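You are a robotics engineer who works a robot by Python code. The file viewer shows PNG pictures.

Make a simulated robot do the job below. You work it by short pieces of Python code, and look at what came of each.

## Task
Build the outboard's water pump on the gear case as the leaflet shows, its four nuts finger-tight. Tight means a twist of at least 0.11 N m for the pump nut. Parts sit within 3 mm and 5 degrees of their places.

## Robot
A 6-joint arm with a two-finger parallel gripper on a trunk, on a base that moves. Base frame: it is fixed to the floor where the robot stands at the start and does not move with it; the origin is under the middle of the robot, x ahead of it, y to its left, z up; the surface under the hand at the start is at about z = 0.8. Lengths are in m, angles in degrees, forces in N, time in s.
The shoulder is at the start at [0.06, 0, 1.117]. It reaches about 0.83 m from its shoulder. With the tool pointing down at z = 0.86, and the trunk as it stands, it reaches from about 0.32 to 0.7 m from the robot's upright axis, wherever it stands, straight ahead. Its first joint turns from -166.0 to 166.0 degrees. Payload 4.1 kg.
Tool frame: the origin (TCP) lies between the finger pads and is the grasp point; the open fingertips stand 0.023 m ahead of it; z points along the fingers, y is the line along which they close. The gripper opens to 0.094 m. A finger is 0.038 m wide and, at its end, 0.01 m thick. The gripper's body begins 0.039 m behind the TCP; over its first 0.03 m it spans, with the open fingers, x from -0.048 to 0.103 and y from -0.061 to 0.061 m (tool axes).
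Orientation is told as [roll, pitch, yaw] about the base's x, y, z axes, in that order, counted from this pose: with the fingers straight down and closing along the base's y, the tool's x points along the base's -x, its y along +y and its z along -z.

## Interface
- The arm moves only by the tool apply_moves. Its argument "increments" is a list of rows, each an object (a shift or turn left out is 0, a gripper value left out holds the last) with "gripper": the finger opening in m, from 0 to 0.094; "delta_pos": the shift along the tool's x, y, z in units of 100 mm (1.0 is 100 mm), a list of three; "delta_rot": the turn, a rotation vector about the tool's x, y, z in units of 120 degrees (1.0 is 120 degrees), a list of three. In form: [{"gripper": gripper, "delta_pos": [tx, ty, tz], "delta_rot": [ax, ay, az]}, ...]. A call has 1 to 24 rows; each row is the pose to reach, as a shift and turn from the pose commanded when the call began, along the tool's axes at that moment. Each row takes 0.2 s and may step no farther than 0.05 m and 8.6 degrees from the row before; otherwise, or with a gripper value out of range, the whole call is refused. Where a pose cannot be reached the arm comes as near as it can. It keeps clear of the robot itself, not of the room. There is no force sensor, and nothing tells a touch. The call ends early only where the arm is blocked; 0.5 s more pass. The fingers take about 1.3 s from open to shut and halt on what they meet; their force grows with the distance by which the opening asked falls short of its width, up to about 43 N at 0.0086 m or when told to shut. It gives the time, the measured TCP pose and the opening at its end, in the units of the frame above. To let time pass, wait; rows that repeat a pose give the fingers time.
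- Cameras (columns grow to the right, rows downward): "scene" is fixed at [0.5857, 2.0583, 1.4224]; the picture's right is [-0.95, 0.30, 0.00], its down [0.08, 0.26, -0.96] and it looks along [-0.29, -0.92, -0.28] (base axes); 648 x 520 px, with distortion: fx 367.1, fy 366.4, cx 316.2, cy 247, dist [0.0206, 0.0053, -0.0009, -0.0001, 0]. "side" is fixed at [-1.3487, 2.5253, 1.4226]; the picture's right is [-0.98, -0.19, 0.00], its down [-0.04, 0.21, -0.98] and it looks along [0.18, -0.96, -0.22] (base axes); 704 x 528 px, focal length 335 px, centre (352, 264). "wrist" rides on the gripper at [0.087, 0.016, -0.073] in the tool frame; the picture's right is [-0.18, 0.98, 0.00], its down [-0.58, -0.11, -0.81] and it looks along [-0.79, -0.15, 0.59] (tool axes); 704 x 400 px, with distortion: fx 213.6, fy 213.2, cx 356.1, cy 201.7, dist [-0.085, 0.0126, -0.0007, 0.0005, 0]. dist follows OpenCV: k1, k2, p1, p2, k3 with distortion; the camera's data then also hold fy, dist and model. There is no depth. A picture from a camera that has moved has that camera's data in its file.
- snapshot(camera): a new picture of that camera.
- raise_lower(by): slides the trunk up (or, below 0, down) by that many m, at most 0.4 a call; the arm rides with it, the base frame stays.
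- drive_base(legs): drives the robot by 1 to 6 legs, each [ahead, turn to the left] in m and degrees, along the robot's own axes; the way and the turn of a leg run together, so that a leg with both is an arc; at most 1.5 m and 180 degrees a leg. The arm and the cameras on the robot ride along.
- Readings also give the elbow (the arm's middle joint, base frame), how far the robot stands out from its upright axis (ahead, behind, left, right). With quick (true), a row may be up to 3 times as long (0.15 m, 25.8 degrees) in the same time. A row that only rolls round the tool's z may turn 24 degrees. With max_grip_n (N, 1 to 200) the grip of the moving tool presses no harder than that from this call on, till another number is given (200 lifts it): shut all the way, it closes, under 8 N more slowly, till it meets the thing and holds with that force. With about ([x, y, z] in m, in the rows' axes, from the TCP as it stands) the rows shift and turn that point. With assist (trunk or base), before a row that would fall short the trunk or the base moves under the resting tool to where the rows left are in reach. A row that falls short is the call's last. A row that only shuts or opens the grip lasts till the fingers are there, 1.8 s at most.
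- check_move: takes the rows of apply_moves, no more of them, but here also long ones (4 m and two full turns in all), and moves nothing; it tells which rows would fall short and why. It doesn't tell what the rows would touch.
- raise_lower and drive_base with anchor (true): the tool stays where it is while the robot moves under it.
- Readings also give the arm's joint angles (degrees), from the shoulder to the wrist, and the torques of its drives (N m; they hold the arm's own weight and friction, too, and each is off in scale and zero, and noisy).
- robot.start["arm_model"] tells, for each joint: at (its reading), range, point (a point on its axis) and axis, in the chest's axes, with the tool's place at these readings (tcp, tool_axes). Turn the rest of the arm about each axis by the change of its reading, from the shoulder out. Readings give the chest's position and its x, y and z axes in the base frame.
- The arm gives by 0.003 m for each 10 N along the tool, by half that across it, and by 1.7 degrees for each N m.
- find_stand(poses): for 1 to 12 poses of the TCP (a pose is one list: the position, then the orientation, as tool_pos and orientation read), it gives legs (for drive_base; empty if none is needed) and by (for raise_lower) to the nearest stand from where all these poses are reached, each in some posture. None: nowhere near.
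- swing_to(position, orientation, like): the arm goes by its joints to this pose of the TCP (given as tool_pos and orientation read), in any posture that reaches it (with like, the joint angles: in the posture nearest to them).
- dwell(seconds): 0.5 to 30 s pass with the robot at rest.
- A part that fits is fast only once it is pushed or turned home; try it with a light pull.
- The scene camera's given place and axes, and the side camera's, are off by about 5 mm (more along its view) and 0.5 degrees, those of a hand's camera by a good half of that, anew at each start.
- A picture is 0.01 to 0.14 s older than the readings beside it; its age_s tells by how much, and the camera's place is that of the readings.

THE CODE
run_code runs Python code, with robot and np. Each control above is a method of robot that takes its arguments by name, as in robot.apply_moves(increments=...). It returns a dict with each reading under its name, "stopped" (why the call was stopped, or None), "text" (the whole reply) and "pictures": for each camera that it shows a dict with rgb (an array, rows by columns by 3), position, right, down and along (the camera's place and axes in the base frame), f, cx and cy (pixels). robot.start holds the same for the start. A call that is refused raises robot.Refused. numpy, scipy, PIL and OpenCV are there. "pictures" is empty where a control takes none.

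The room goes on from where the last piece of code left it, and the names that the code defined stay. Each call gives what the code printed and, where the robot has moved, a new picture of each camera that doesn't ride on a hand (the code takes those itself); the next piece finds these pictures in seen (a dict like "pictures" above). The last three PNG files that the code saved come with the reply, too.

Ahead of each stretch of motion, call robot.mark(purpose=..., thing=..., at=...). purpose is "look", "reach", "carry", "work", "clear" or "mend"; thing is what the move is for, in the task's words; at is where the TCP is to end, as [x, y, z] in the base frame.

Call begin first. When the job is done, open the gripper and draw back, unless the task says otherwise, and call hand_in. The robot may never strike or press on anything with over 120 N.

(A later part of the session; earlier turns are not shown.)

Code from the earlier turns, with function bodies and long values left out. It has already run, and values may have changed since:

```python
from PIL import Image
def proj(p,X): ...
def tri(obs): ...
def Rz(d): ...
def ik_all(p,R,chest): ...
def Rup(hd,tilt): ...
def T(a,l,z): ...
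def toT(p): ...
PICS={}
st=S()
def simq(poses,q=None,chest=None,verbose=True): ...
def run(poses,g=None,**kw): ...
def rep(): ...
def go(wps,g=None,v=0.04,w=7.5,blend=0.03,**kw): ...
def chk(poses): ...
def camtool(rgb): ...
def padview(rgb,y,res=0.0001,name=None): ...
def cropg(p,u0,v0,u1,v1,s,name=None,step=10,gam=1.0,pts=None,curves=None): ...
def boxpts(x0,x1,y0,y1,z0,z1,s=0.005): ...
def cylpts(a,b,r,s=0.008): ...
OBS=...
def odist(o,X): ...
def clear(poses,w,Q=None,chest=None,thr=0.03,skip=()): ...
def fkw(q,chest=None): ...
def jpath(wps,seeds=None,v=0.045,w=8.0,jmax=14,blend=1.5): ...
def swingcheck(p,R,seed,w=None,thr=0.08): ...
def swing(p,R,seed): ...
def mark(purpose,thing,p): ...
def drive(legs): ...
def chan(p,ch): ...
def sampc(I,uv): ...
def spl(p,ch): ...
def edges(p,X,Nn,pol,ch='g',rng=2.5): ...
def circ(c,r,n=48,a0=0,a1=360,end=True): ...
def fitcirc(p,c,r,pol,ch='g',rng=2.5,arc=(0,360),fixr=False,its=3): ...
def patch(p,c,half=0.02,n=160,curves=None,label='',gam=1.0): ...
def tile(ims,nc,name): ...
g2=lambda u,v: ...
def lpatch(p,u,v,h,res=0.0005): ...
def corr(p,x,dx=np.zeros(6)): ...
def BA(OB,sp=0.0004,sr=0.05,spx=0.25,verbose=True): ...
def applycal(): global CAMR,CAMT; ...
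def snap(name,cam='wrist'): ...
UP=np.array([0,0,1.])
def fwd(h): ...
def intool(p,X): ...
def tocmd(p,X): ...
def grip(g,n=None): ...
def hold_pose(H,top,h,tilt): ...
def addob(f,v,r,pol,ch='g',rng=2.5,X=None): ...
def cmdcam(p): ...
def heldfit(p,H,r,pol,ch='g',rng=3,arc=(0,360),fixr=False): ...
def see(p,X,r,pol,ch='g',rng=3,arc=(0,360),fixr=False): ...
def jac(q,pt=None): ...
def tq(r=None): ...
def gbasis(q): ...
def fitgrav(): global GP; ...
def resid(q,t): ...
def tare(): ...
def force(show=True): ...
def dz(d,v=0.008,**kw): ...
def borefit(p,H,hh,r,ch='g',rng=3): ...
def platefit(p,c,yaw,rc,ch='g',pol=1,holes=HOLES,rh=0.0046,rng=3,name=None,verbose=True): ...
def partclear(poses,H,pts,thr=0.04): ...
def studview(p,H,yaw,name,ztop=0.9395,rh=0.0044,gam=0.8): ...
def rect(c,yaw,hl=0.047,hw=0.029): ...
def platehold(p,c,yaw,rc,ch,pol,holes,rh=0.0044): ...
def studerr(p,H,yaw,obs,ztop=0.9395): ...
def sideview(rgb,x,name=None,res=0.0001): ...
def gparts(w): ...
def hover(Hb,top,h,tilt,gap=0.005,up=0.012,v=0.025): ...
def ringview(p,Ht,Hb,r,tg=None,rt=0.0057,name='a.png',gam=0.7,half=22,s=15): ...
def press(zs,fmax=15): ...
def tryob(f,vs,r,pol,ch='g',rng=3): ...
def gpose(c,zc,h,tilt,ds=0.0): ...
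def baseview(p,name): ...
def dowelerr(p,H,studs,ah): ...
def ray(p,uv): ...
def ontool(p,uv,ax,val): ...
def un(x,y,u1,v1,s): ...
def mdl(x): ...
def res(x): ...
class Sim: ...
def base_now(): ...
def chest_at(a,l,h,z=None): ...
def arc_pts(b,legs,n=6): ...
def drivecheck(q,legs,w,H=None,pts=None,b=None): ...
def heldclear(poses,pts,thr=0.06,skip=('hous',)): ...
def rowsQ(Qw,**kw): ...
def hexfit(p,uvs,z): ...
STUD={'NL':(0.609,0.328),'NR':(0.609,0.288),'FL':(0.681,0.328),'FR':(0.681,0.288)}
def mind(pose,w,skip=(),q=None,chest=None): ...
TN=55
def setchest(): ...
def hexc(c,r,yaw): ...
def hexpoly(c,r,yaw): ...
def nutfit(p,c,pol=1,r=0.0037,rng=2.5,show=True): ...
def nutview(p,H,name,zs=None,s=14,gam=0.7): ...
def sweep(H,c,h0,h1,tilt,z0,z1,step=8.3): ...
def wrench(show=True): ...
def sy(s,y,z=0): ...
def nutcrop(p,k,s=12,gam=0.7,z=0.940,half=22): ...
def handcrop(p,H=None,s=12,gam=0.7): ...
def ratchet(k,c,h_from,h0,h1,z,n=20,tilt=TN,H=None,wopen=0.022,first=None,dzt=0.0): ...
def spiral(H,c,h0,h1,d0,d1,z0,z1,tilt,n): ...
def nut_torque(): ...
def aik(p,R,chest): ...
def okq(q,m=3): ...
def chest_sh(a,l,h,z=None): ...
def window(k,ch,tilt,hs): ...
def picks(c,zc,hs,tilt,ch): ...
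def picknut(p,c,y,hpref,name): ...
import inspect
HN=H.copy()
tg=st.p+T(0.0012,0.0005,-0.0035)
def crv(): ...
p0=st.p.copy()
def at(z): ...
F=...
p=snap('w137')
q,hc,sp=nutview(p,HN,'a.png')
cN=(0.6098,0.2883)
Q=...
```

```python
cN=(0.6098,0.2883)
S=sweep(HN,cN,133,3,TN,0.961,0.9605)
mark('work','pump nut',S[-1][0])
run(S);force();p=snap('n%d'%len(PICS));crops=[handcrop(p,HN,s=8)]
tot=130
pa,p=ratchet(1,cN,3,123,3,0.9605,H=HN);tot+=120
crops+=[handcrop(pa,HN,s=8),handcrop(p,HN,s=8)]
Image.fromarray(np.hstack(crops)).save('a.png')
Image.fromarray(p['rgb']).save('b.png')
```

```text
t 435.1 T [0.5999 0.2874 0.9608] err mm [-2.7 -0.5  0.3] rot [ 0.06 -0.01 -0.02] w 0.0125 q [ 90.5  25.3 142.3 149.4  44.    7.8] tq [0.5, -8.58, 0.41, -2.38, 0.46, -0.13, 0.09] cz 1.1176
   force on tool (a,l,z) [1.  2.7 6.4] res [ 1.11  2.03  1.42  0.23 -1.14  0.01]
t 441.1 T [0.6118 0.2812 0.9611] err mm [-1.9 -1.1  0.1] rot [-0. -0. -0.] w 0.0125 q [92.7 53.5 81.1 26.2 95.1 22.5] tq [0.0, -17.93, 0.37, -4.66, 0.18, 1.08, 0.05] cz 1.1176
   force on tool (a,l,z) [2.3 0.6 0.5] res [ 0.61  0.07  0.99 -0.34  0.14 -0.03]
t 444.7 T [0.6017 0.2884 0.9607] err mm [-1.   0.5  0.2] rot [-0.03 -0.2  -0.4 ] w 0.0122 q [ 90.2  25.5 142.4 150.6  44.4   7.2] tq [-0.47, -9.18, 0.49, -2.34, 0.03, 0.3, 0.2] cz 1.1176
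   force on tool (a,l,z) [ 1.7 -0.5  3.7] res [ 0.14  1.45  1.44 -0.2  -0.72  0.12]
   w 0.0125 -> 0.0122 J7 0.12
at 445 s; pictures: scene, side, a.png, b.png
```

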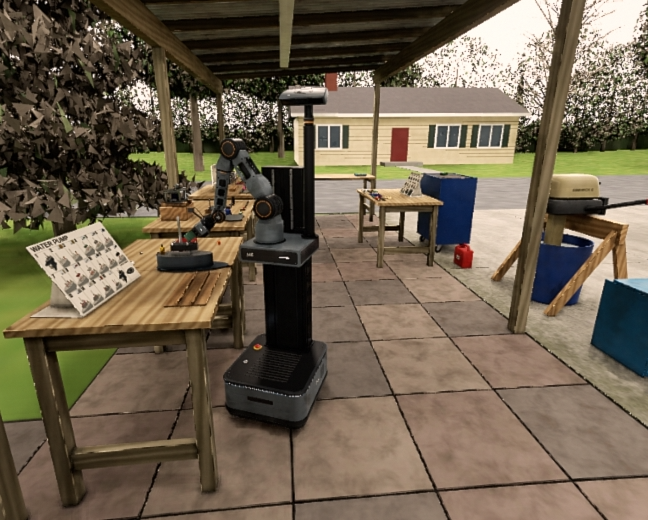

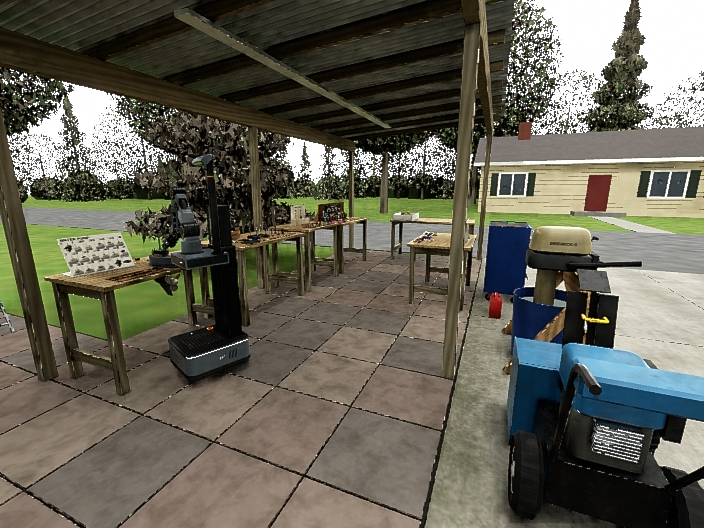

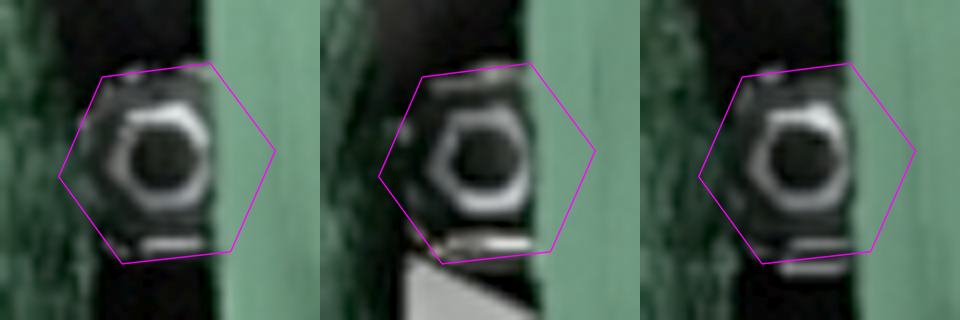

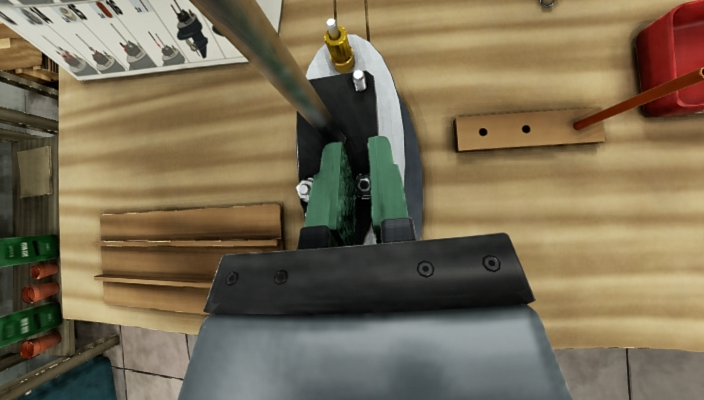

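```python
crops=[]
for z in [0.9603,0.9600,0.9598,0.9596,0.9594]:
    pa,p=ratchet(1,cN,3,123,3,z,H=HN);tot+=120
    crops.append(np.vstack([handcrop(pa,HN,s=6),handcrop(p,HN,s=6)]))
    if st.w>0.01275: print('wide');break
print(tot)
Image.fromarray(np.hstack(crops)).save('a.png')
```

```text
t 450.4 T [0.612  0.2819 0.9616] err mm [-1.7 -0.3  0.8] rot [ 0.11 -0.02  0.02] w 0.0123 q [92.7 53.5 81.1 26.2 95.1 22.5] tq [-0.47, -17.56, 0.46, -5.68, 0.47, 0.84, 0.08] cz 1.1176
   force on tool (a,l,z) [-0.1  0.3  0.6] res [ 0.14  0.44 -0.03 -0.05 -0.1   0.  ]
t 454.0 T [0.6008 0.2884 0.9608] err mm [-1.8  0.5  0.5] rot [-0.13 -0.08 -0.06] w 0.0122 q [ 90.3  25.5 142.2 150.   44.3   7.3] tq [0.37, -11.59, 0.34, -4.86, 0.67, 0.99, 0.05] cz 1.1176
   force on tool (a,l,z) [-1.5  3.3  0.3] res [ 0.98 -0.94 -1.06  0.44 -0.03 -0.03]
   w 0.0123 -> 0.0122 J7 -0.03
t 459.9 T [0.6116 0.2825 0.9601] err mm [-2.1  0.2 -0.4] rot [ 0.02 -0.05  0.02] w 0.0123 q [92.6 53.6 81.2 26.1 95.  22.4] tq [-0.44, -17.57, 0.31, -5.76, 0.44, 0.86, 0.1] cz 1.1176
   force on tool (a,l,z) [-0.1  0.5  0.5] res [ 0.17  0.43 -0.13 -0.07 -0.09  0.02]
t 463.6 T [0.6016 0.2882 0.9593] err mm [-1.   0.3 -0.7] rot [ 0.3   0.05 -0.19] w 0.0122 q [ 90.3  25.6 142.1 149.8  44.1   7.8] tq [-0.26, -12.29, 0.45, -5.08, 0.66, 1.47, 0.15] cz 1.1175
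   force on tool (a,l,z) [-1.4  2.2 -2.7] res [ 0.35 -1.62 -1.29  0.43  0.46  0.07]
   w 0.0123 -> 0.0122 J7 0.07
t 469.3 T [0.6134 0.2826 0.9606] err mm [-0.3  0.3  0.3] rot [ 0.02 -0.05  0.22] w 0.0123 q [92.7 53.5 81.1 26.1 95.1 22.4] tq [-0.16, -17.81, 0.4, -4.5, 0.09, 1.0, 0.06] cz 1.1176
   force on tool (a,l,z) [2.6 0.4 1.3] res [ 0.45  0.19  1.15 -0.43  0.06 -0.02]
t 472.8 T [0.6    0.2878 0.9607] err mm [-2.7 -0.1  0.9] rot [-0.23  0.04 -0.03] w 0.0122 q [ 90.3  25.5 142.2 149.9  44.    7.3] tq [0.04, -10.22, 0.34, -3.66, 0.29, 0.69, 0.11] cz 1.1176
   force on tool (a,l,z) [0.2 1.2 1.7] res [ 0.65  0.42  0.13  0.06 -0.32  0.03]
   w 0.0123 -> 0.0122 J7 0.03
t 478.5 T [0.6125 0.2814 0.9599] err mm [-1.2 -0.8 -0.2] rot [0.01 0.25 0.33] w 0.0123 q [92.6 53.7 80.9 26.  95.2 22.6] tq [-0.66, -17.54, 0.37, -5.85, 0.48, 0.93, 0.08] cz 1.1176
   force on tool (a,l,z) [0.  0.1 0.2] res [-0.05  0.49 -0.2  -0.03 -0.02  0.  ]
t 482.2 T [0.6002 0.288  0.96  ] err mm [-2.4  0.1  0.4] rot [-0.11  0.02  0.04] w 0.0122 q [ 90.4  25.7 142.1 149.7  44.2   7.4] tq [-0.52, -10.31, 0.45, -4.11, 0.4, 1.02, 0.01] cz 1.1176
   force on tool (a,l,z) [-1.4  0.9  0.9] res [ 0.09  0.37 -0.33  0.17  0.01 -0.07]
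   w 0.0123 -> 0.0122 J7 -0.07
t 487.9 T [0.6126 0.2825 0.9602] err mm [-1.1  0.2  0.3] rot [ 0.08 -0.21 -0.33] w 0.0123 q [92.7 53.6 81.2 26.3 94.9 22.4] tq [-0.42, -17.58, 0.35, -5.81, 0.46, 0.83, 0.06] cz 1.1176
   force on tool (a,l,z) [-0.3  0.5  0.5] res [ 0.19  0.42 -0.18 -0.06 -0.11 -0.02]
t 491.6 T [0.6018 0.2892 0.96  ] err mm [-0.8  1.3  0.6] rot [ 0.24  0.06 -0.07] w 0.0122 q [ 90.4  25.7 142.1 149.9  44.    7.7] tq [0.49, -11.56, 0.41, -4.48, 0.71, 0.95, 0.02] cz 1.1176
   force on tool (a,l,z) [-0.4  3.5 -0.2] res [ 1.1  -0.88 -0.7   0.48 -0.06 -0.06]
   w 0.0123 -> 0.0122 J7 -0.06
850
at 492 s; pictures: scene, side, a.png
```

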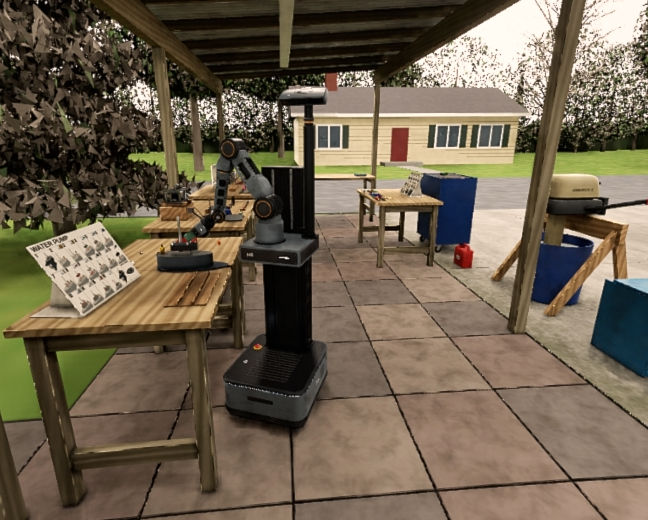

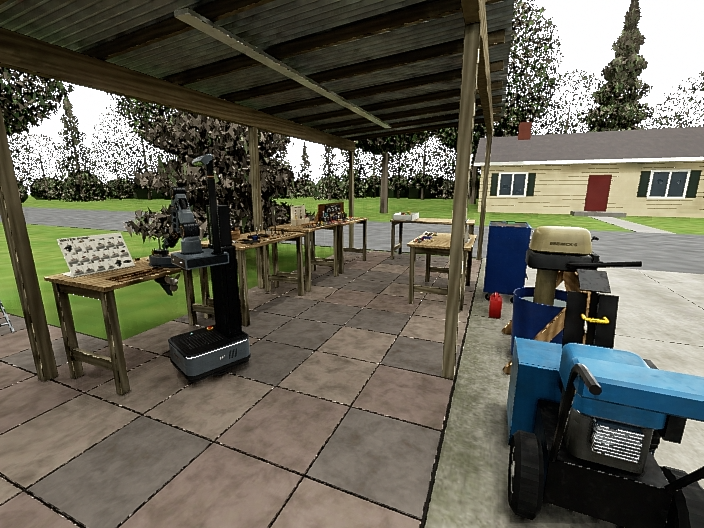

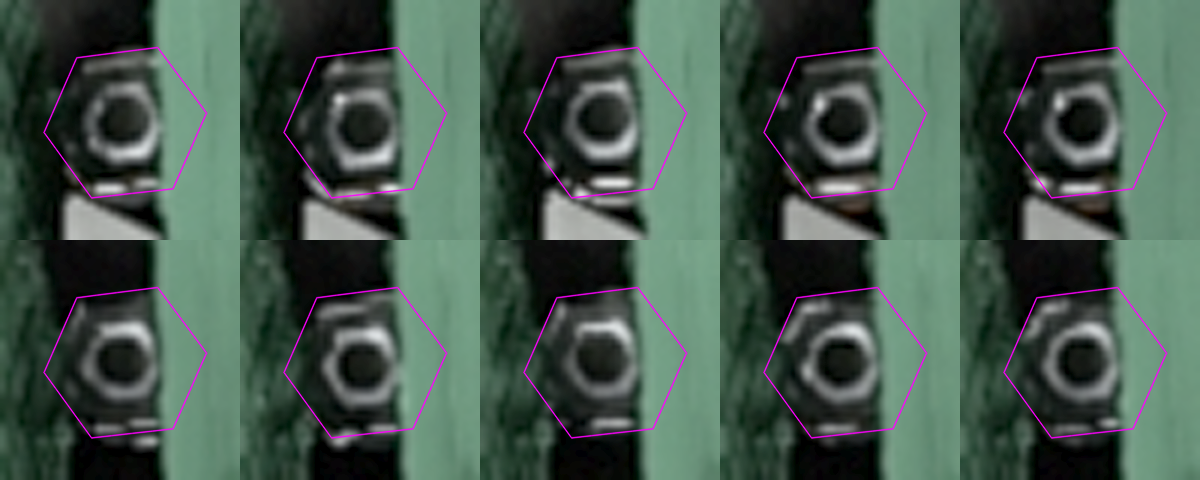

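```python
crops=[]
for z in [0.9592,0.9590,0.9588,0.9586,0.9586]:
    pa,p=ratchet(1,cN,3,123,3,z,H=HN);tot+=120
    crops.append(np.vstack([handcrop(pa,HN,s=6),handcrop(p,HN,s=6)]))
    if st.w>0.0127: print('wide');break
print(tot);nut_torque()
Image.fromarray(np.hstack(crops)).save('a.png')
```

```text
t 497.4 T [0.6112 0.2816 0.9594] err mm [-2.5 -0.7 -0.3] rot [ 0.04 -0.11  0.04] w 0.0123 q [92.7 53.7 81.1 26.2 94.9 22.3] tq [-0.48, -17.34, 0.37, -5.85, 0.5, 0.87, 0.05] cz 1.1176
   force on tool (a,l,z) [-0.2  0.3  0.4] res [ 0.13  0.67 -0.22 -0.02 -0.07 -0.03]
t 501.0 T [0.6013 0.2888 0.9593] err mm [-1.4  0.9  0.1] rot [-0.14  0.22  0.05] w 0.0122 q [ 90.4  25.7 142.1 149.8  44.    7.4] tq [-0.31, -12.17, 0.44, -5.11, 0.35, 1.37, 0.15] cz 1.1176
   force on tool (a,l,z) [-1.5  0.9 -1.9] res [ 0.3  -1.49 -1.33  0.12  0.36  0.07]
   w 0.0123 -> 0.0122 J7 0.07
t 506.6 T [0.6126 0.2828 0.9614] err mm [-1.1  0.5  1.9] rot [ 0.03  0.2  -0.15] w 0.0123 q [92.6 53.7 81.1 26.2 95.  22.6] tq [-0.66, -17.76, 0.35, -5.65, 0.53, 0.81, 0.05] cz 1.1176
   force on tool (a,l,z) [-0.4 -0.   0.7] res [-0.05  0.25 -0.02  0.01 -0.14 -0.03]
t 510.4 T [0.6015 0.2884 0.96  ] err mm [-1.2  0.5  1. ] rot [-0.02 -0.1  -0.2 ] w 0.0122 q [ 90.2  25.8 142.2 150.4  44.5   7.2] tq [0.01, -10.97, 0.36, -3.64, 0.25, 0.93, 0.05] cz 1.1176
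   force on tool (a,l,z) [ 1.5  0.8 -0.7] res [ 0.62 -0.29  0.12  0.02 -0.09 -0.03]
   w 0.0123 -> 0.0122 J7 -0.03
t 516.1 T [0.6139 0.2815 0.9602] err mm [ 0.2 -0.7  0.9] rot [ 0.19 -0.23 -0.31] w 0.0122 q [92.8 53.6 81.1 26.3 94.9 22.3] tq [-0.04, -17.86, 0.44, -4.61, 0.16, 1.09, 0.05] cz 1.1176
   force on tool (a,l,z) [2.5 0.5 0.6] res [ 0.57  0.15  1.03 -0.36  0.15 -0.03]
t 519.8 T [0.6    0.289  0.9597] err mm [-2.6  1.   0.9] rot [ 0.04 -0.11 -0.12] w 0.0124 q [ 90.3  25.7 142.3 150.2  44.4   7.3] tq [-0.71, -11.55, 0.31, -4.78, 0.4, 1.06, 0.0] cz 1.1176
   force on tool (a,l,z) [-2.8  1.   1.1] res [-0.1  -0.89 -1.02  0.17  0.05 -0.08]
   w 0.0122 -> 0.0124 J7 -0.08
t 524.9 T [0.6118 0.283  0.9612] err mm [-1.9  0.8  2.1] rot [-0.15 -0.18  0.04] w 0.0125 q [92.6 53.4 81.4 26.1 94.7 22.3] tq [0.05, -17.63, 0.4, -4.61, 0.24, 1.14, 0.08] cz 1.1176
   force on tool (a,l,z) [2.4 0.3 0.3] res [ 0.66  0.34  1.02 -0.27  0.2   0.  ]
t 528.5 T [0.6007 0.2874 0.9594] err mm [-2.  -0.6  0.8] rot [-0.01 -0.4   0.18] w 0.0125 q [ 90.5  25.9 142.2 149.7  44.8   7.3] tq [0.38, -10.82, 0.36, -2.52, 0.25, 0.68, 0.13] cz 1.1176
   force on tool (a,l,z) [ 4.7  1.  -1.2] res [ 0.99 -0.13  1.22  0.02 -0.34  0.05]
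   w 0.0125 -> 0.0125 J7 0.05
t 534.2 T [0.6133 0.2831 0.9612] err mm [-0.5  0.9  2.1] rot [ 0.11 -0.02  0.12] w 0.0125 q [92.7 53.6 81.3 26.3 94.8 22.3] tq [0.12, -17.64, 0.34, -4.52, 0.18, 1.2, 0.05] cz 1.1176
   force on tool (a,l,z) [2.8 0.4 0.2] res [ 0.73  0.35  1.1  -0.34  0.26 -0.03]
t 538.0 T [0.6003 0.2876 0.958 ] err mm [-2.3 -0.3 -0.6] rot [-0.09 -0.19  0.02] w 0.0124 q [ 90.4  25.8 142.1 149.7  44.4   7.4] tq [-0.57, -10.91, 0.44, -3.25, 0.4, 0.71, 0.13] cz 1.1176
   force on tool (a,l,z) [0.6 0.9 1.2] res [ 0.04 -0.22  0.52  0.17 -0.3   0.05]
   w 0.0125 -> 0.0124 J7 0.05
1450
   F [0.8 0.3 0.9] twist 0.131 w 0.0124
at 538 s; pictures: scene, side, a.png
```

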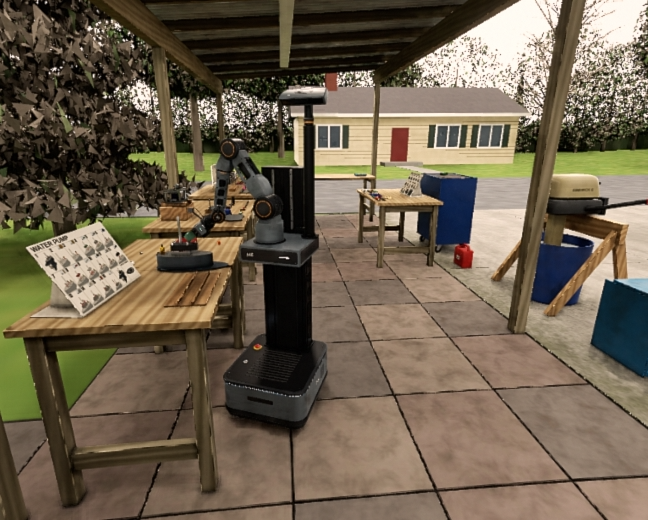

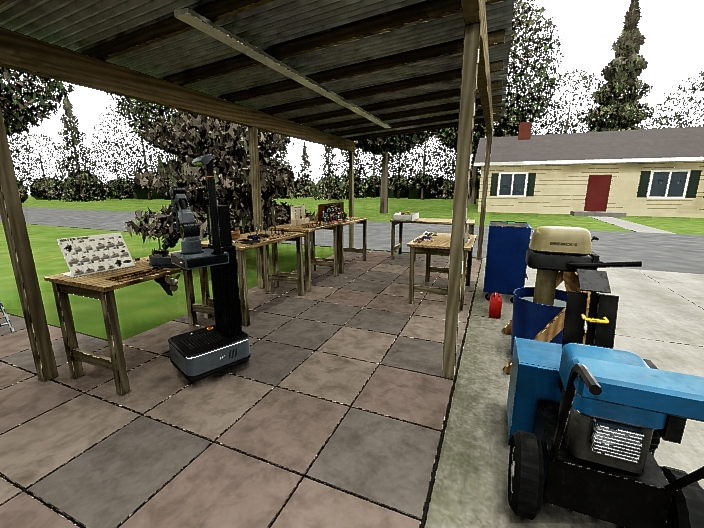

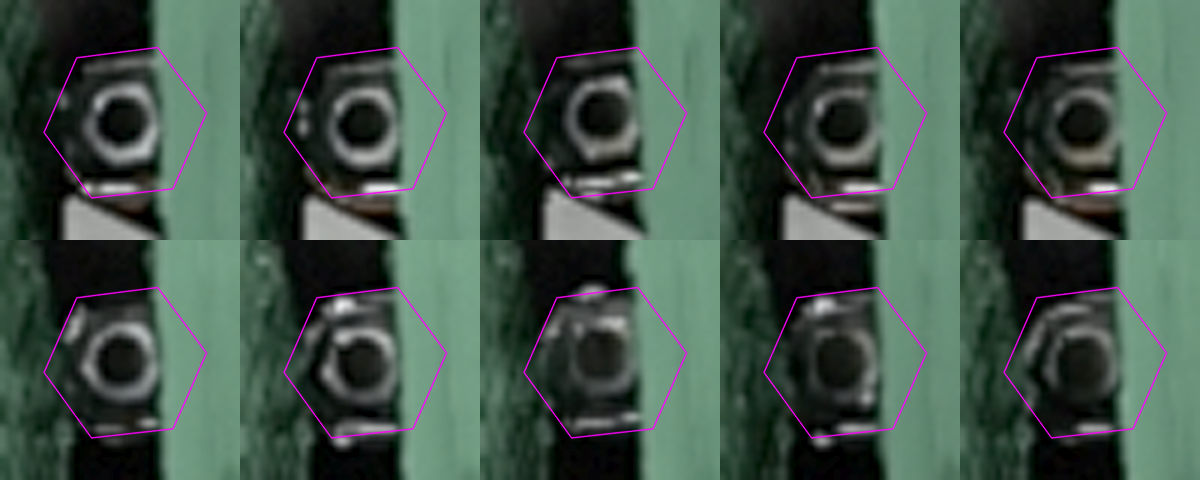

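```python
S=sweep(HN,cN,3,-37,TN,0.9586,0.9586)
Q,E=simq(S);print(Q.round(),E.round(1));clear(S,0.013,Q,skip=('NR',))
print([ (j['range']) for j in robot.start['arm_model']['joints']] if 'joints' in robot.start['arm_model'] else robot.start['arm_model'])
```

```text
n 6 maxerr 118.2 maxstep [2. 2. 0. 6. 4. 5.] min [ 87.  20. 142. 158.  32.   5.] max [ 92.  26. 143. 164.  44.  21.] end [ 92.  20. 142. 164.  32.  21.]
[[ 88.  26. 143. 158.  44.   5.]
 [ 87.  25. 143. 164.  43.   6.]
 [ 89.  24. 143. 164.  41.  10.]
 [ 90.  23. 143. 164.  38.  14.]
 [ 92.  21. 142. 164.  35.  19.]
 [ 92.  20. 142. 164.  32.  21.]] [  0.   16.8  46.3  75.5 104.1 118.2]
clear: fing-H 2.9@0, fing-NL 5.4@5, fing-shaft 6.6@1, fing-Hn 7.5@0, body-NL 29.8@5
{'at': [27.8, 2.31, 0.0, 111.23, 0.0, 66.45, -27.81], 'range': [[-164.0, 164.0], [-84.0, 118.0], [0.0, 0.0], [2.0, 147.0], [-164.0, 164.0], [-115.0, 115.0], [-172.0, 172.0]], 'point': [[0.06, 0.0, -0.1608], [0.06, 0.0, 0.0001], [0.0634, -0.0018, 0.0936], [0.1032, -0.0228, 0.3105], [0.2034, -0.0756, 0.3007], [0.3891, -0.1736, 0.2092], [0.3891, -0.1736, 0.1392]], 'axis': [[0.0, 0.0, -1.0], [0.4665, 0.8845, 0.0], [0.0, 0.0, 0.0], [0.4665, 0.8845, 0.0], [0.8109, -0.4276, -0.3995], [0.4664, 0.8846, -0.0001], [0.0, 0.0, -1.0]], 'slides': [False, False, False, False, False, False, False], 'tcp': [0.3891, -0.1736, 0.0322], 'tool_axes': [[-1.0, -0.0001, 0.0], [-0.0001, 1.0, 0.0], [0.0, 0.0, -1.0]]}
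at 538 s; pictures: none, as the robot has not moved
```

```python
z=0.9586
back=sweep(HN,cN,3,63,TN,z+0.0003,z+0.0003)
run([(st.p,st.R)]+back+[back[-1]],g=[0.022]*(1+len(back))+[0.0],max_grip_n=26)
nut_torque();crops=[handcrop(snap('n%d'%len(PICS)),HN,s=6)];w0=st.w
h=63
for h1 in [41,34,28,22,16]:
    run(sweep(HN,cN,h,h1,TN,z,z) if h-h1>8 else [sweep(HN,cN,h,h1,TN,z,z)[-1]]);h=h1
    tw=nut_torque();crops.append(handcrop(snap('n%d'%len(PICS)),HN,s=6))
    if st.w>w0+0.00045: break
print(h)
Image.fromarray(np.hstack(crops)).save('a.png')
```

```text
t 541.9 T [0.6058 0.2818 0.9594] err mm [-0.8 -0.1  0.5] rot [-0.22 -0.12  0.27] w 0.0121 q [102.6  37.7 114.5  65.9  62.7  31.1] tq [-0.33, -13.65, 0.35, -4.72, 0.45, 0.81, 0.07] cz 1.1176
   F [0.7 0.6 0.3] twist -0.036 w 0.0121
t 543.1 T [0.6031 0.284  0.96  ] err mm [-1.2  0.4  1.4] rot [-0.25 -0.25 -0.19] w 0.0124 q [102.   32.  127.2  90.   52.2  25.3] tq [-1.36, -12.38, 0.38, -3.21, 0.27, 1.02, 0.16] cz 1.1176
   F [ 0.9 -2.   0.8] twist 0.08 w 0.0124
t 543.7 T [0.6027 0.284  0.9602] err mm [-1.1 -0.3  1.6] rot [ 0.09 -0.07  0.18] w 0.0124 q [101.1  30.5 130.6  98.8  49.8  23. ] tq [-0.43, -11.28, 0.46, -3.26, 0.42, 0.89, 0.2] cz 1.1176
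   F [ 1.6 -0.7  0.1] twist 0.195 w 0.0124
t 544.2 T [0.6022 0.2853 0.9584] err mm [-1.2  0.4 -0.2] rot [-0.17 -0.26  0.07] w 0.0125 q [ 99.8  29.3 133.6 107.8  48.1  19.8] tq [-1.26, -11.64, 0.36, -3.04, 0.27, 0.97, 0.23] cz 1.1176
   F [ 1.  -2.1  0.6] twist 0.194 w 0.0125
t 544.7 T [0.602  0.2852 0.9596] err mm [-1.2 -0.4  1. ] rot [-0.22  0.27  0.15] w 0.0126 q [ 98.1  28.1 136.1 116.9  46.3  17. ] tq [-1.6, -11.13, 0.38, -2.59, 0.1, 1.0, 0.28] cz 1.1176
   F [ 1.6 -3.2  0.4] twist 0.232 w 0.0126
22
at 545 s; pictures: scene, side, a.png
```

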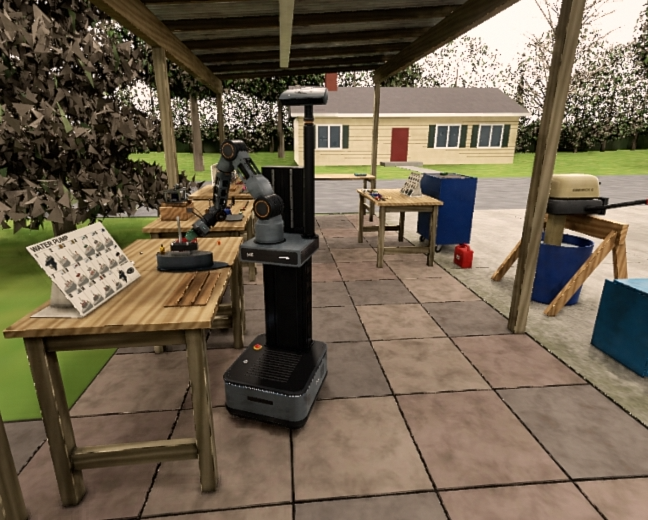

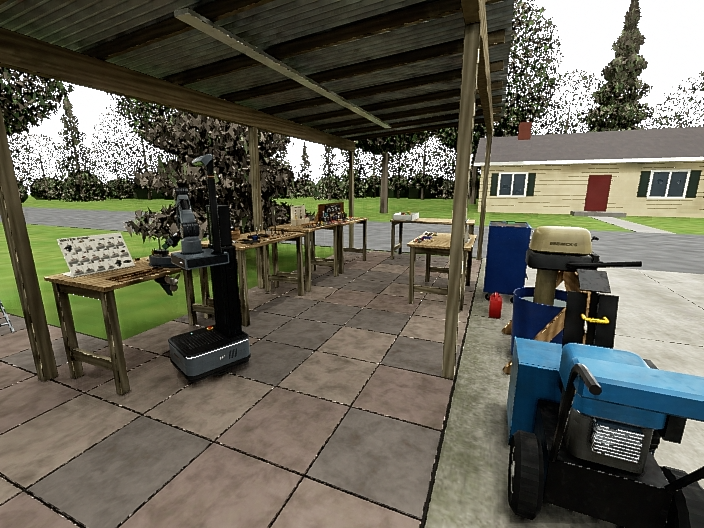

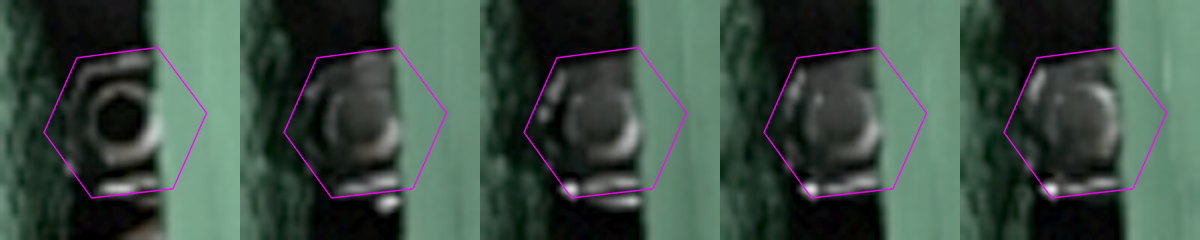

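```python
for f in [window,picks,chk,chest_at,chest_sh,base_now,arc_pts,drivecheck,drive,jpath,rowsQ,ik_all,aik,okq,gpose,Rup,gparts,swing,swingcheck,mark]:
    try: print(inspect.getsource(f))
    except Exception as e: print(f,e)
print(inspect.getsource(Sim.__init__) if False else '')
print(base_now());print(OBS)
```

```text
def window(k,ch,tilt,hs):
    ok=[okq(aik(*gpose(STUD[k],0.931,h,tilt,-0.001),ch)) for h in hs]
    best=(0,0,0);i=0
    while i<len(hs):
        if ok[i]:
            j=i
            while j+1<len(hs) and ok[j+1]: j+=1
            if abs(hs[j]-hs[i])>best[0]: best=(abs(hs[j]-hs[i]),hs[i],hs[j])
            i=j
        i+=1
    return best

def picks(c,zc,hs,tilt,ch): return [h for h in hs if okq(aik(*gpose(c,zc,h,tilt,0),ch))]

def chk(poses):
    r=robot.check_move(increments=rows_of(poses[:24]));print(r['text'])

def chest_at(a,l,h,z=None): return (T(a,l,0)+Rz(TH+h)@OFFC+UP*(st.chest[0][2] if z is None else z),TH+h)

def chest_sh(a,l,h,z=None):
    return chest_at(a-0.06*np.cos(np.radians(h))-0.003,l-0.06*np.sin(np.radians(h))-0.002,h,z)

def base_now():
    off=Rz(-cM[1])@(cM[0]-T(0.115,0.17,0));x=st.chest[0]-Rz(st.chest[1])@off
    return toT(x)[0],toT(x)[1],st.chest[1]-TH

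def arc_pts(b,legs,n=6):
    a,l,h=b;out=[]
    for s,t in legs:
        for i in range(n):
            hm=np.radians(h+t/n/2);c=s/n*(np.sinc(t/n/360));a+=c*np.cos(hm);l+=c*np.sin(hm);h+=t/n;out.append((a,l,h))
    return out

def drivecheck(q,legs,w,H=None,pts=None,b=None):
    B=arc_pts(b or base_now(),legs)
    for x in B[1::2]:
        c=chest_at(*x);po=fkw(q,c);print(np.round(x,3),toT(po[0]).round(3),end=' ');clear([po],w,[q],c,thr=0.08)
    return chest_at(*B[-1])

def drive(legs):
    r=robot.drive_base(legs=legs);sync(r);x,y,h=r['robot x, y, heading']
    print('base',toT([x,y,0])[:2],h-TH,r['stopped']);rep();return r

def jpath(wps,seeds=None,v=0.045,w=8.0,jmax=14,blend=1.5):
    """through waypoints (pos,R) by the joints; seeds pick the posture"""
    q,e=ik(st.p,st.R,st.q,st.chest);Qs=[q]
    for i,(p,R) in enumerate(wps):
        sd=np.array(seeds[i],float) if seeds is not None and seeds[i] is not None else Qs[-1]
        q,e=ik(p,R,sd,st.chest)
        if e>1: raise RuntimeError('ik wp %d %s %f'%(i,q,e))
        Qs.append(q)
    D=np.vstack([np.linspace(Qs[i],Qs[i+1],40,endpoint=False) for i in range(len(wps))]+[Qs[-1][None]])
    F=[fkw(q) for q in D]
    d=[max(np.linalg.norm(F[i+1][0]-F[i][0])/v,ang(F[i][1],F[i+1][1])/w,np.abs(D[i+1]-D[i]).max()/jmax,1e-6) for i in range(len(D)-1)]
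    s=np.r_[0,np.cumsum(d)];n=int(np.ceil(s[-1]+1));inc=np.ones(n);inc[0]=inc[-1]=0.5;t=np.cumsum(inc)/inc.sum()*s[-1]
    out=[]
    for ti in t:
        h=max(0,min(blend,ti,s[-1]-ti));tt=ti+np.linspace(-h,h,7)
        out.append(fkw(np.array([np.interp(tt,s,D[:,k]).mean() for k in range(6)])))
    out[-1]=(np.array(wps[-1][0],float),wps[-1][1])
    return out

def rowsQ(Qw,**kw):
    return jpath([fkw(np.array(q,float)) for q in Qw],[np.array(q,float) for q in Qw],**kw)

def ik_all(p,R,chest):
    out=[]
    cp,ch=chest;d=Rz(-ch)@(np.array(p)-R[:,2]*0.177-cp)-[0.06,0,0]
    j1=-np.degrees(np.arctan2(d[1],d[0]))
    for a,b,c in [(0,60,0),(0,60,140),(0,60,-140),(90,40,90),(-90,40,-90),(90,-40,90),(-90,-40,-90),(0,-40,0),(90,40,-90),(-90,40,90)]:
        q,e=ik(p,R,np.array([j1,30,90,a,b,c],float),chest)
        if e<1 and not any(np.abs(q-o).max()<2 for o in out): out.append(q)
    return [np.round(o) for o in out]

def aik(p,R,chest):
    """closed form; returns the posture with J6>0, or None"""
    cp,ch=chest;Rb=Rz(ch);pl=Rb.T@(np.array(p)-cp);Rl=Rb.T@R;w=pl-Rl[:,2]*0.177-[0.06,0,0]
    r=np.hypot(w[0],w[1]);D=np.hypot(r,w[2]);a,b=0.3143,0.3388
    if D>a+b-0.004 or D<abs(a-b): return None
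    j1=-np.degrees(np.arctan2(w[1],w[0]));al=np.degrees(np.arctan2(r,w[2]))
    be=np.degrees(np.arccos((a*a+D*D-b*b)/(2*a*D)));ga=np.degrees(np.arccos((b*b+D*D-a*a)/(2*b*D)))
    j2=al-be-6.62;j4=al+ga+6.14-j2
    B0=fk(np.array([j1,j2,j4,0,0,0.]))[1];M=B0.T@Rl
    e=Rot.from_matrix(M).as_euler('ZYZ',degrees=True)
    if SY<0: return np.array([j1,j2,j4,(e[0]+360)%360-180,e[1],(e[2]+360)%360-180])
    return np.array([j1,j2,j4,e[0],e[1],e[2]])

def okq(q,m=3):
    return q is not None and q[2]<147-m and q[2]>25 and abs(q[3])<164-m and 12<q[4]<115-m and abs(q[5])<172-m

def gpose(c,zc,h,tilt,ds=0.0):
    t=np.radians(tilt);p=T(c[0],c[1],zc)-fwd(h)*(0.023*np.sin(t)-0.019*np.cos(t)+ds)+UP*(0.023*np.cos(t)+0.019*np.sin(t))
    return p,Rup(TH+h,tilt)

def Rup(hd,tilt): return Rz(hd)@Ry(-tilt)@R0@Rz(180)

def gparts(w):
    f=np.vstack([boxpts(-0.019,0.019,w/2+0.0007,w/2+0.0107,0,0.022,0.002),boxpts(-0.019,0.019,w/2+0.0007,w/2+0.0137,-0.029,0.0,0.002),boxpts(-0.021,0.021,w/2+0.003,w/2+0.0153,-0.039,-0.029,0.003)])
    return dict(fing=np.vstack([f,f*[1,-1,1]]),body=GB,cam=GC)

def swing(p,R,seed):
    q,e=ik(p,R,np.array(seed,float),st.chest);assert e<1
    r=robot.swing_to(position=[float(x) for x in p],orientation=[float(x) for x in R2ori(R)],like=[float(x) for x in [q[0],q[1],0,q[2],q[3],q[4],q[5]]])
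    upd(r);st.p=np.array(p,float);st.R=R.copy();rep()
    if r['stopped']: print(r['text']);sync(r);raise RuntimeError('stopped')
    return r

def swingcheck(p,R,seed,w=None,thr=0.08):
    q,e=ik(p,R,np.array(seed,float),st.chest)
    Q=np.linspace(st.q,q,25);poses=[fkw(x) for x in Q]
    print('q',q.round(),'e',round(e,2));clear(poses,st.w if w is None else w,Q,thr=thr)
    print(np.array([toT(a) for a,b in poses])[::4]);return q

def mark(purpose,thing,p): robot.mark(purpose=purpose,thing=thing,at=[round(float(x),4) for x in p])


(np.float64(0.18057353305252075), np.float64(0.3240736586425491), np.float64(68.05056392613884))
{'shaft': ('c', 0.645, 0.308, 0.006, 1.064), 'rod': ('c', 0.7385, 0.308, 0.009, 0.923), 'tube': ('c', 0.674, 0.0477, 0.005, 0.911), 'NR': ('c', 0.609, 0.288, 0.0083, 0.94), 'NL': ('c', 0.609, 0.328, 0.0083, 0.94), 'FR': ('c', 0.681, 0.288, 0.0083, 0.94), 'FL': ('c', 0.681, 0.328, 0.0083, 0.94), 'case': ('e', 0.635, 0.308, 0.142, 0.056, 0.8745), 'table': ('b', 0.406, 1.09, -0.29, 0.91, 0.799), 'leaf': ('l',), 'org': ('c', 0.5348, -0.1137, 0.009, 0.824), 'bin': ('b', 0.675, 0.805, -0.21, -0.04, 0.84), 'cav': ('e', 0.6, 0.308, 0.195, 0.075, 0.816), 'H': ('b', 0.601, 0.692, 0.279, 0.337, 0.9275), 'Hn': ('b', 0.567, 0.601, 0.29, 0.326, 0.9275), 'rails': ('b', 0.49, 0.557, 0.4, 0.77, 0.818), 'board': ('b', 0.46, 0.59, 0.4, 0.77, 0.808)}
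at 545 s; pictures: none, as the robot has not moved
```

```python
r=robot.snapshot(camera='scene');print(r['text']);ps=r['pictures']['scene']
ps2=robot.snapshot(camera='side')['pictures']['side']
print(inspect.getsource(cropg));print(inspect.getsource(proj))
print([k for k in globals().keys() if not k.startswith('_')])
Image.fromarray(cropg(ps,130,130,350,440,4,step=20)).save('a.png')
Image.fromarray(cropg(ps2,120,180,280,390,5,step=20)).save('b.png')
```

```text
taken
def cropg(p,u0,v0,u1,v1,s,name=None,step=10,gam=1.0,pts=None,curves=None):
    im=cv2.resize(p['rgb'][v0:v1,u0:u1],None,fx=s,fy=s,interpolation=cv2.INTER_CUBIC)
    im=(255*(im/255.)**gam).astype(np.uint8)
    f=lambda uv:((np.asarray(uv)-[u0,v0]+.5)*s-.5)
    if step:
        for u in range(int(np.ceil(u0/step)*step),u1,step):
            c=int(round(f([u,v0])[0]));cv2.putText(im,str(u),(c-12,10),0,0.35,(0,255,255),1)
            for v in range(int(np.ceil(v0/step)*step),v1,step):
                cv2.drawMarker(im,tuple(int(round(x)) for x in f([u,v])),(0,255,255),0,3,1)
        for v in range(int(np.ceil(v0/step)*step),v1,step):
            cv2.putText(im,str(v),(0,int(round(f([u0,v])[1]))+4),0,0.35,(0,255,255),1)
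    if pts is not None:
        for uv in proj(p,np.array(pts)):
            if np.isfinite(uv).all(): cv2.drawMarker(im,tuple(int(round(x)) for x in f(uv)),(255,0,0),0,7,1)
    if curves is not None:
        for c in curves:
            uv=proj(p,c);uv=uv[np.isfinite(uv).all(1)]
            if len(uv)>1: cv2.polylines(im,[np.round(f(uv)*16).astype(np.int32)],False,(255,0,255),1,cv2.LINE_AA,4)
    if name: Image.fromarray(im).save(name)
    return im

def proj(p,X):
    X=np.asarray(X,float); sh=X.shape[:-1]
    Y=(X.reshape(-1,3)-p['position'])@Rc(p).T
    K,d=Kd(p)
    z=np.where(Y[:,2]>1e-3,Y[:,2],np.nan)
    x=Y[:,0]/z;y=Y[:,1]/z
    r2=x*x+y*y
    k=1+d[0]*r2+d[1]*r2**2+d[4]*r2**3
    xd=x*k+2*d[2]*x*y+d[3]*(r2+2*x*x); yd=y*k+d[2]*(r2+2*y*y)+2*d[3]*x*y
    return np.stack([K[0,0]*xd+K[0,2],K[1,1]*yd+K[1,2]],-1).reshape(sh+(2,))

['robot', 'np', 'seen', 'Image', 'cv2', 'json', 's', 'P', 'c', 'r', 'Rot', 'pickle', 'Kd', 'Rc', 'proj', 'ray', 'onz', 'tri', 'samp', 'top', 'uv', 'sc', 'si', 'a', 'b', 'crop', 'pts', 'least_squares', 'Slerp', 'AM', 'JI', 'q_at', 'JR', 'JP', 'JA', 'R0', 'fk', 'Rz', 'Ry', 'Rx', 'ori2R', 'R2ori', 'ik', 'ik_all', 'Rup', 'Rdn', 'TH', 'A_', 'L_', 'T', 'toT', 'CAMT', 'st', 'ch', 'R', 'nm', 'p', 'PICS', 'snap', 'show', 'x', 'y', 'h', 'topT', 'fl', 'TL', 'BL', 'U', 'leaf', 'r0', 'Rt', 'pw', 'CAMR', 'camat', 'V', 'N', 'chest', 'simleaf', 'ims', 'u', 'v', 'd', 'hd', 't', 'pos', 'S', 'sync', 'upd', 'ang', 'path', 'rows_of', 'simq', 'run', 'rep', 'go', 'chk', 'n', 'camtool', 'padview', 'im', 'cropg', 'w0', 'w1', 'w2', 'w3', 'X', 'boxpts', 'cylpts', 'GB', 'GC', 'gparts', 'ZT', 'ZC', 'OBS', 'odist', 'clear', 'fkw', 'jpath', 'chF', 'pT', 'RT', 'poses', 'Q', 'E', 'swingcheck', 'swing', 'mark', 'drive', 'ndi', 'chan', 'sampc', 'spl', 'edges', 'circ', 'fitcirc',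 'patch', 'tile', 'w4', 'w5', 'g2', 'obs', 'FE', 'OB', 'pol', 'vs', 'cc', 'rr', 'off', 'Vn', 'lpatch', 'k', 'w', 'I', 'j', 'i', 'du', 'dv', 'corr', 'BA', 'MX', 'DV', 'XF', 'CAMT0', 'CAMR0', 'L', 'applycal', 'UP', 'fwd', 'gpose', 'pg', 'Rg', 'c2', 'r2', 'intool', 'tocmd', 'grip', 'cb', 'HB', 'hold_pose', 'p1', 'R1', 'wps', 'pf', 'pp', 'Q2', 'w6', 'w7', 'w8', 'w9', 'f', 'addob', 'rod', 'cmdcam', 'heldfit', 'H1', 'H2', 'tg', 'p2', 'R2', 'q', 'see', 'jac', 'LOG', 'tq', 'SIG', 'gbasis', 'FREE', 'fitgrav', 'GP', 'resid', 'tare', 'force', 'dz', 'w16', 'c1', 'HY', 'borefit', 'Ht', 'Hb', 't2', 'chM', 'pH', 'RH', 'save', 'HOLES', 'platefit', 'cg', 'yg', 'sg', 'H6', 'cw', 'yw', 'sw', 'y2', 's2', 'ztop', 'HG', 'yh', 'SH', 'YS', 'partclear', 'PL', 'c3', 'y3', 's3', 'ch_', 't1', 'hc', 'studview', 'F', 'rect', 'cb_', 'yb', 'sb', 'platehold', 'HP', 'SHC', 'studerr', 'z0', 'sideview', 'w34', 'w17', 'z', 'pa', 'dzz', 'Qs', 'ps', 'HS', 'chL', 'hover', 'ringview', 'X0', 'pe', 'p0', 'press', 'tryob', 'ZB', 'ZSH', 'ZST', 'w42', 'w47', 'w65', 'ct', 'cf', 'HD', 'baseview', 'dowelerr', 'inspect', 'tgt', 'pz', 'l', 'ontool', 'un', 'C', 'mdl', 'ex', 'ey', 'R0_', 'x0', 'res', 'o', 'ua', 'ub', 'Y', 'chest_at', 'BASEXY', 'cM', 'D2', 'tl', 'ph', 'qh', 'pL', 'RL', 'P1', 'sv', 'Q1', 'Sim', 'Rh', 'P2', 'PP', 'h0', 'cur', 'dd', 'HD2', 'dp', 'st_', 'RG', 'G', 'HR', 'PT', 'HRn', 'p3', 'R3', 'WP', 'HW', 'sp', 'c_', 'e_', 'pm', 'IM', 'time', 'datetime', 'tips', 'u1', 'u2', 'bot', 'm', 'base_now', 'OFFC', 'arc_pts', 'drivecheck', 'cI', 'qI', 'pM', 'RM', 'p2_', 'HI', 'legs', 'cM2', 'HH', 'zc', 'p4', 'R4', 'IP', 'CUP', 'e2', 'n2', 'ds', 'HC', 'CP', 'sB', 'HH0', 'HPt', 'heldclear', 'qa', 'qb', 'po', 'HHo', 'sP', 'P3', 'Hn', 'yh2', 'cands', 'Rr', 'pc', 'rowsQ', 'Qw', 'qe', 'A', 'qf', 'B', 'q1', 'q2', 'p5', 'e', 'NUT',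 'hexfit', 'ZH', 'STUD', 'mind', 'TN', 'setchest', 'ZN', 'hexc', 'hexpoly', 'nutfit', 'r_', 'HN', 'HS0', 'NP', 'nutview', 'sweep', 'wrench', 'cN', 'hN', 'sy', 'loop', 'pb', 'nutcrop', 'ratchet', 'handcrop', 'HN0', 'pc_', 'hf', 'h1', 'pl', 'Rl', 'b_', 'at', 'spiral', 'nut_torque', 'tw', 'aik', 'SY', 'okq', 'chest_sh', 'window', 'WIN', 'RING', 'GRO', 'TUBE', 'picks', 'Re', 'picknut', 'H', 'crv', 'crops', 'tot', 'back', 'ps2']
at 545 s; pictures: a.png, b.png
```

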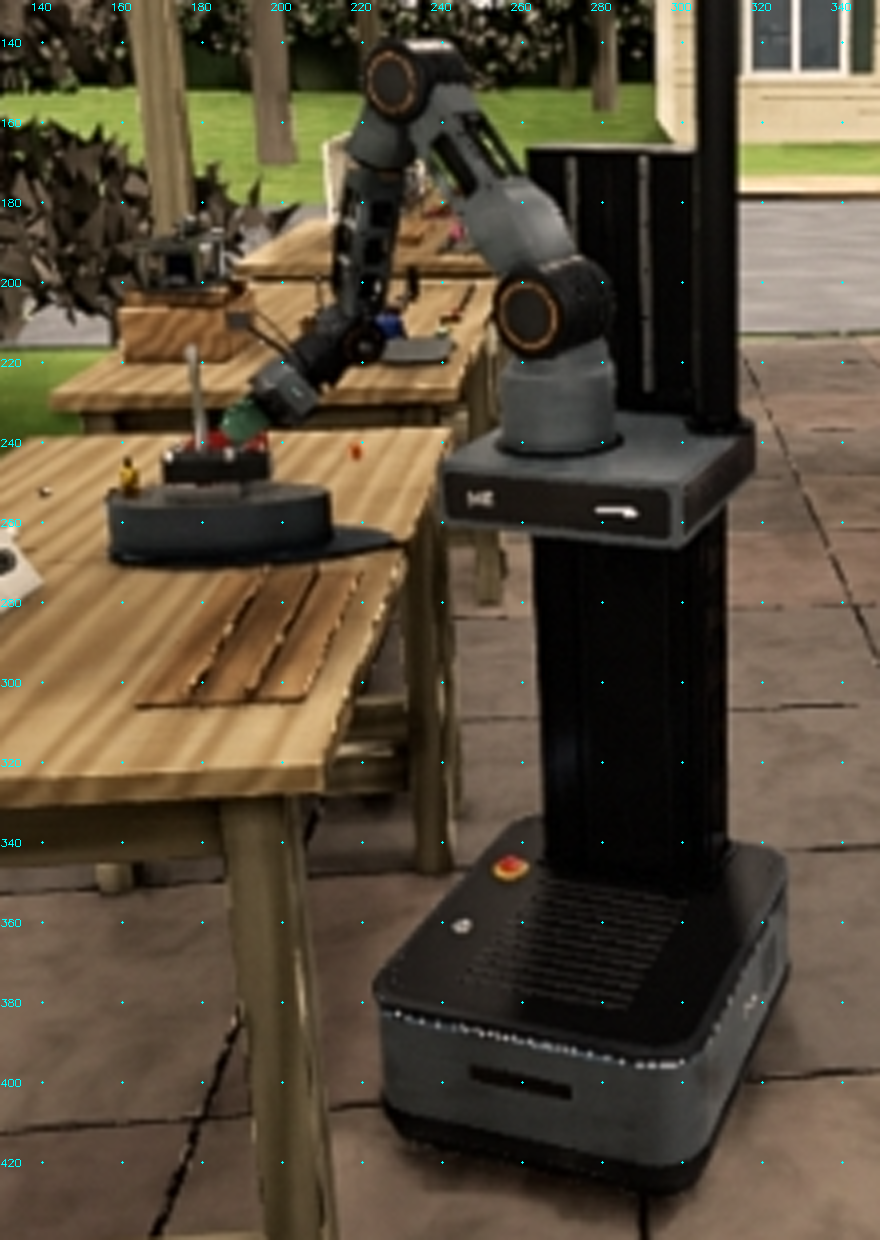

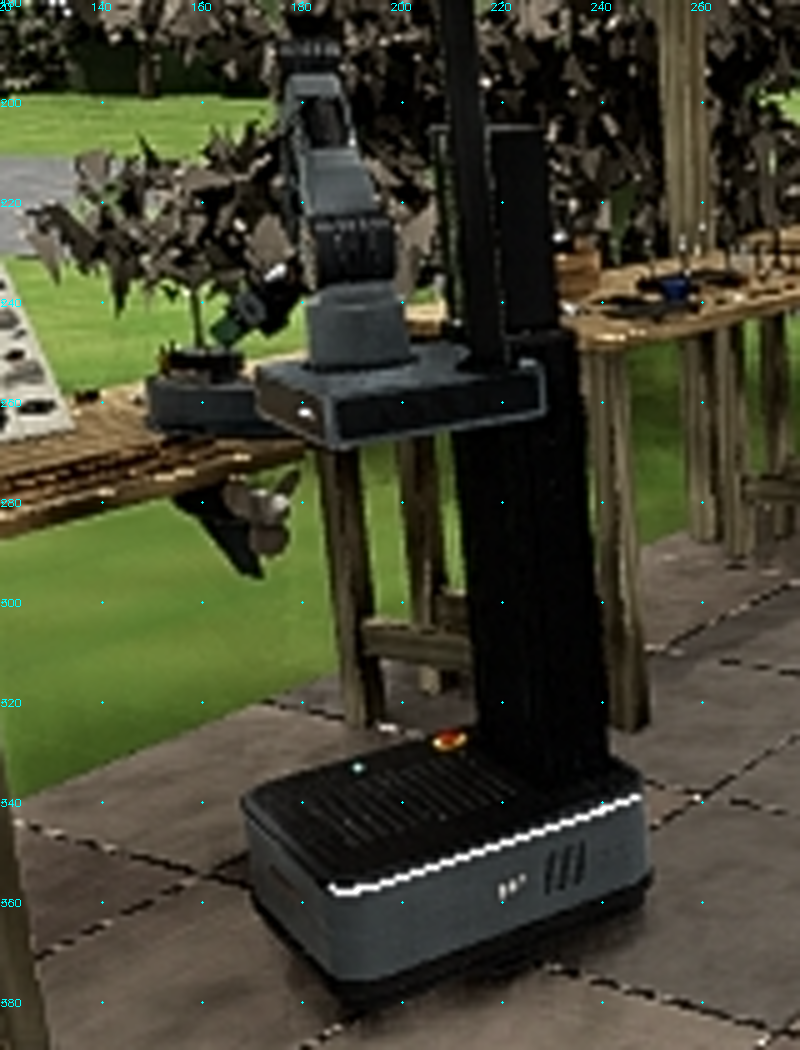

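```python
b=base_now()
def loc(X):
    d=toT(X)-[b[0],b[1],0];return (Rz(-b[2])@d).round(3)
for u1,u2 in [((299,251),(185.5,257.5)),((299.5,266.5),(185.5,269)),((240.5,245.5),(171,252)),((240.5,260.5),(171,263)),((318,236),(228.5,251.5)),((223,376),(168,340)),((301,393),(188,356))]:
    X=tri([(ps,np.array(u1)),(ps2,np.array(u2))])
    X=X[0] if isinstance(X,tuple) else X
    print(loc(X))
r=robot.dwell.__doc__ if False else None
print(robot.start.keys());print({k:v for k,v in robot.start.items() if 'stand' in k or 'out' in k})
```

```text
[0.178 0.192 0.959]
[0.187 0.197 0.885]
[ 0.18  -0.097  0.961]
[ 0.187 -0.098  0.884]
[-0.128  0.19   0.957]
[ 0.241 -0.208  0.255]
[0.242 0.215 0.262]
dict_keys(['stopped', 'text', 'time', 'tool_pos', 'orientation', 'gripper_width', 'joint angles', 'joint torques', 'elbow', 'trunk travel left (down, up)', 'robot x, y, heading', 'stands out', 'chest position', 'chest axes', 'pictures', 'arm_model'])
{'stands out': [0.44, 0.255, 0.276, 0.268]}
at 545 s; pictures: none, as the robot has not moved
```

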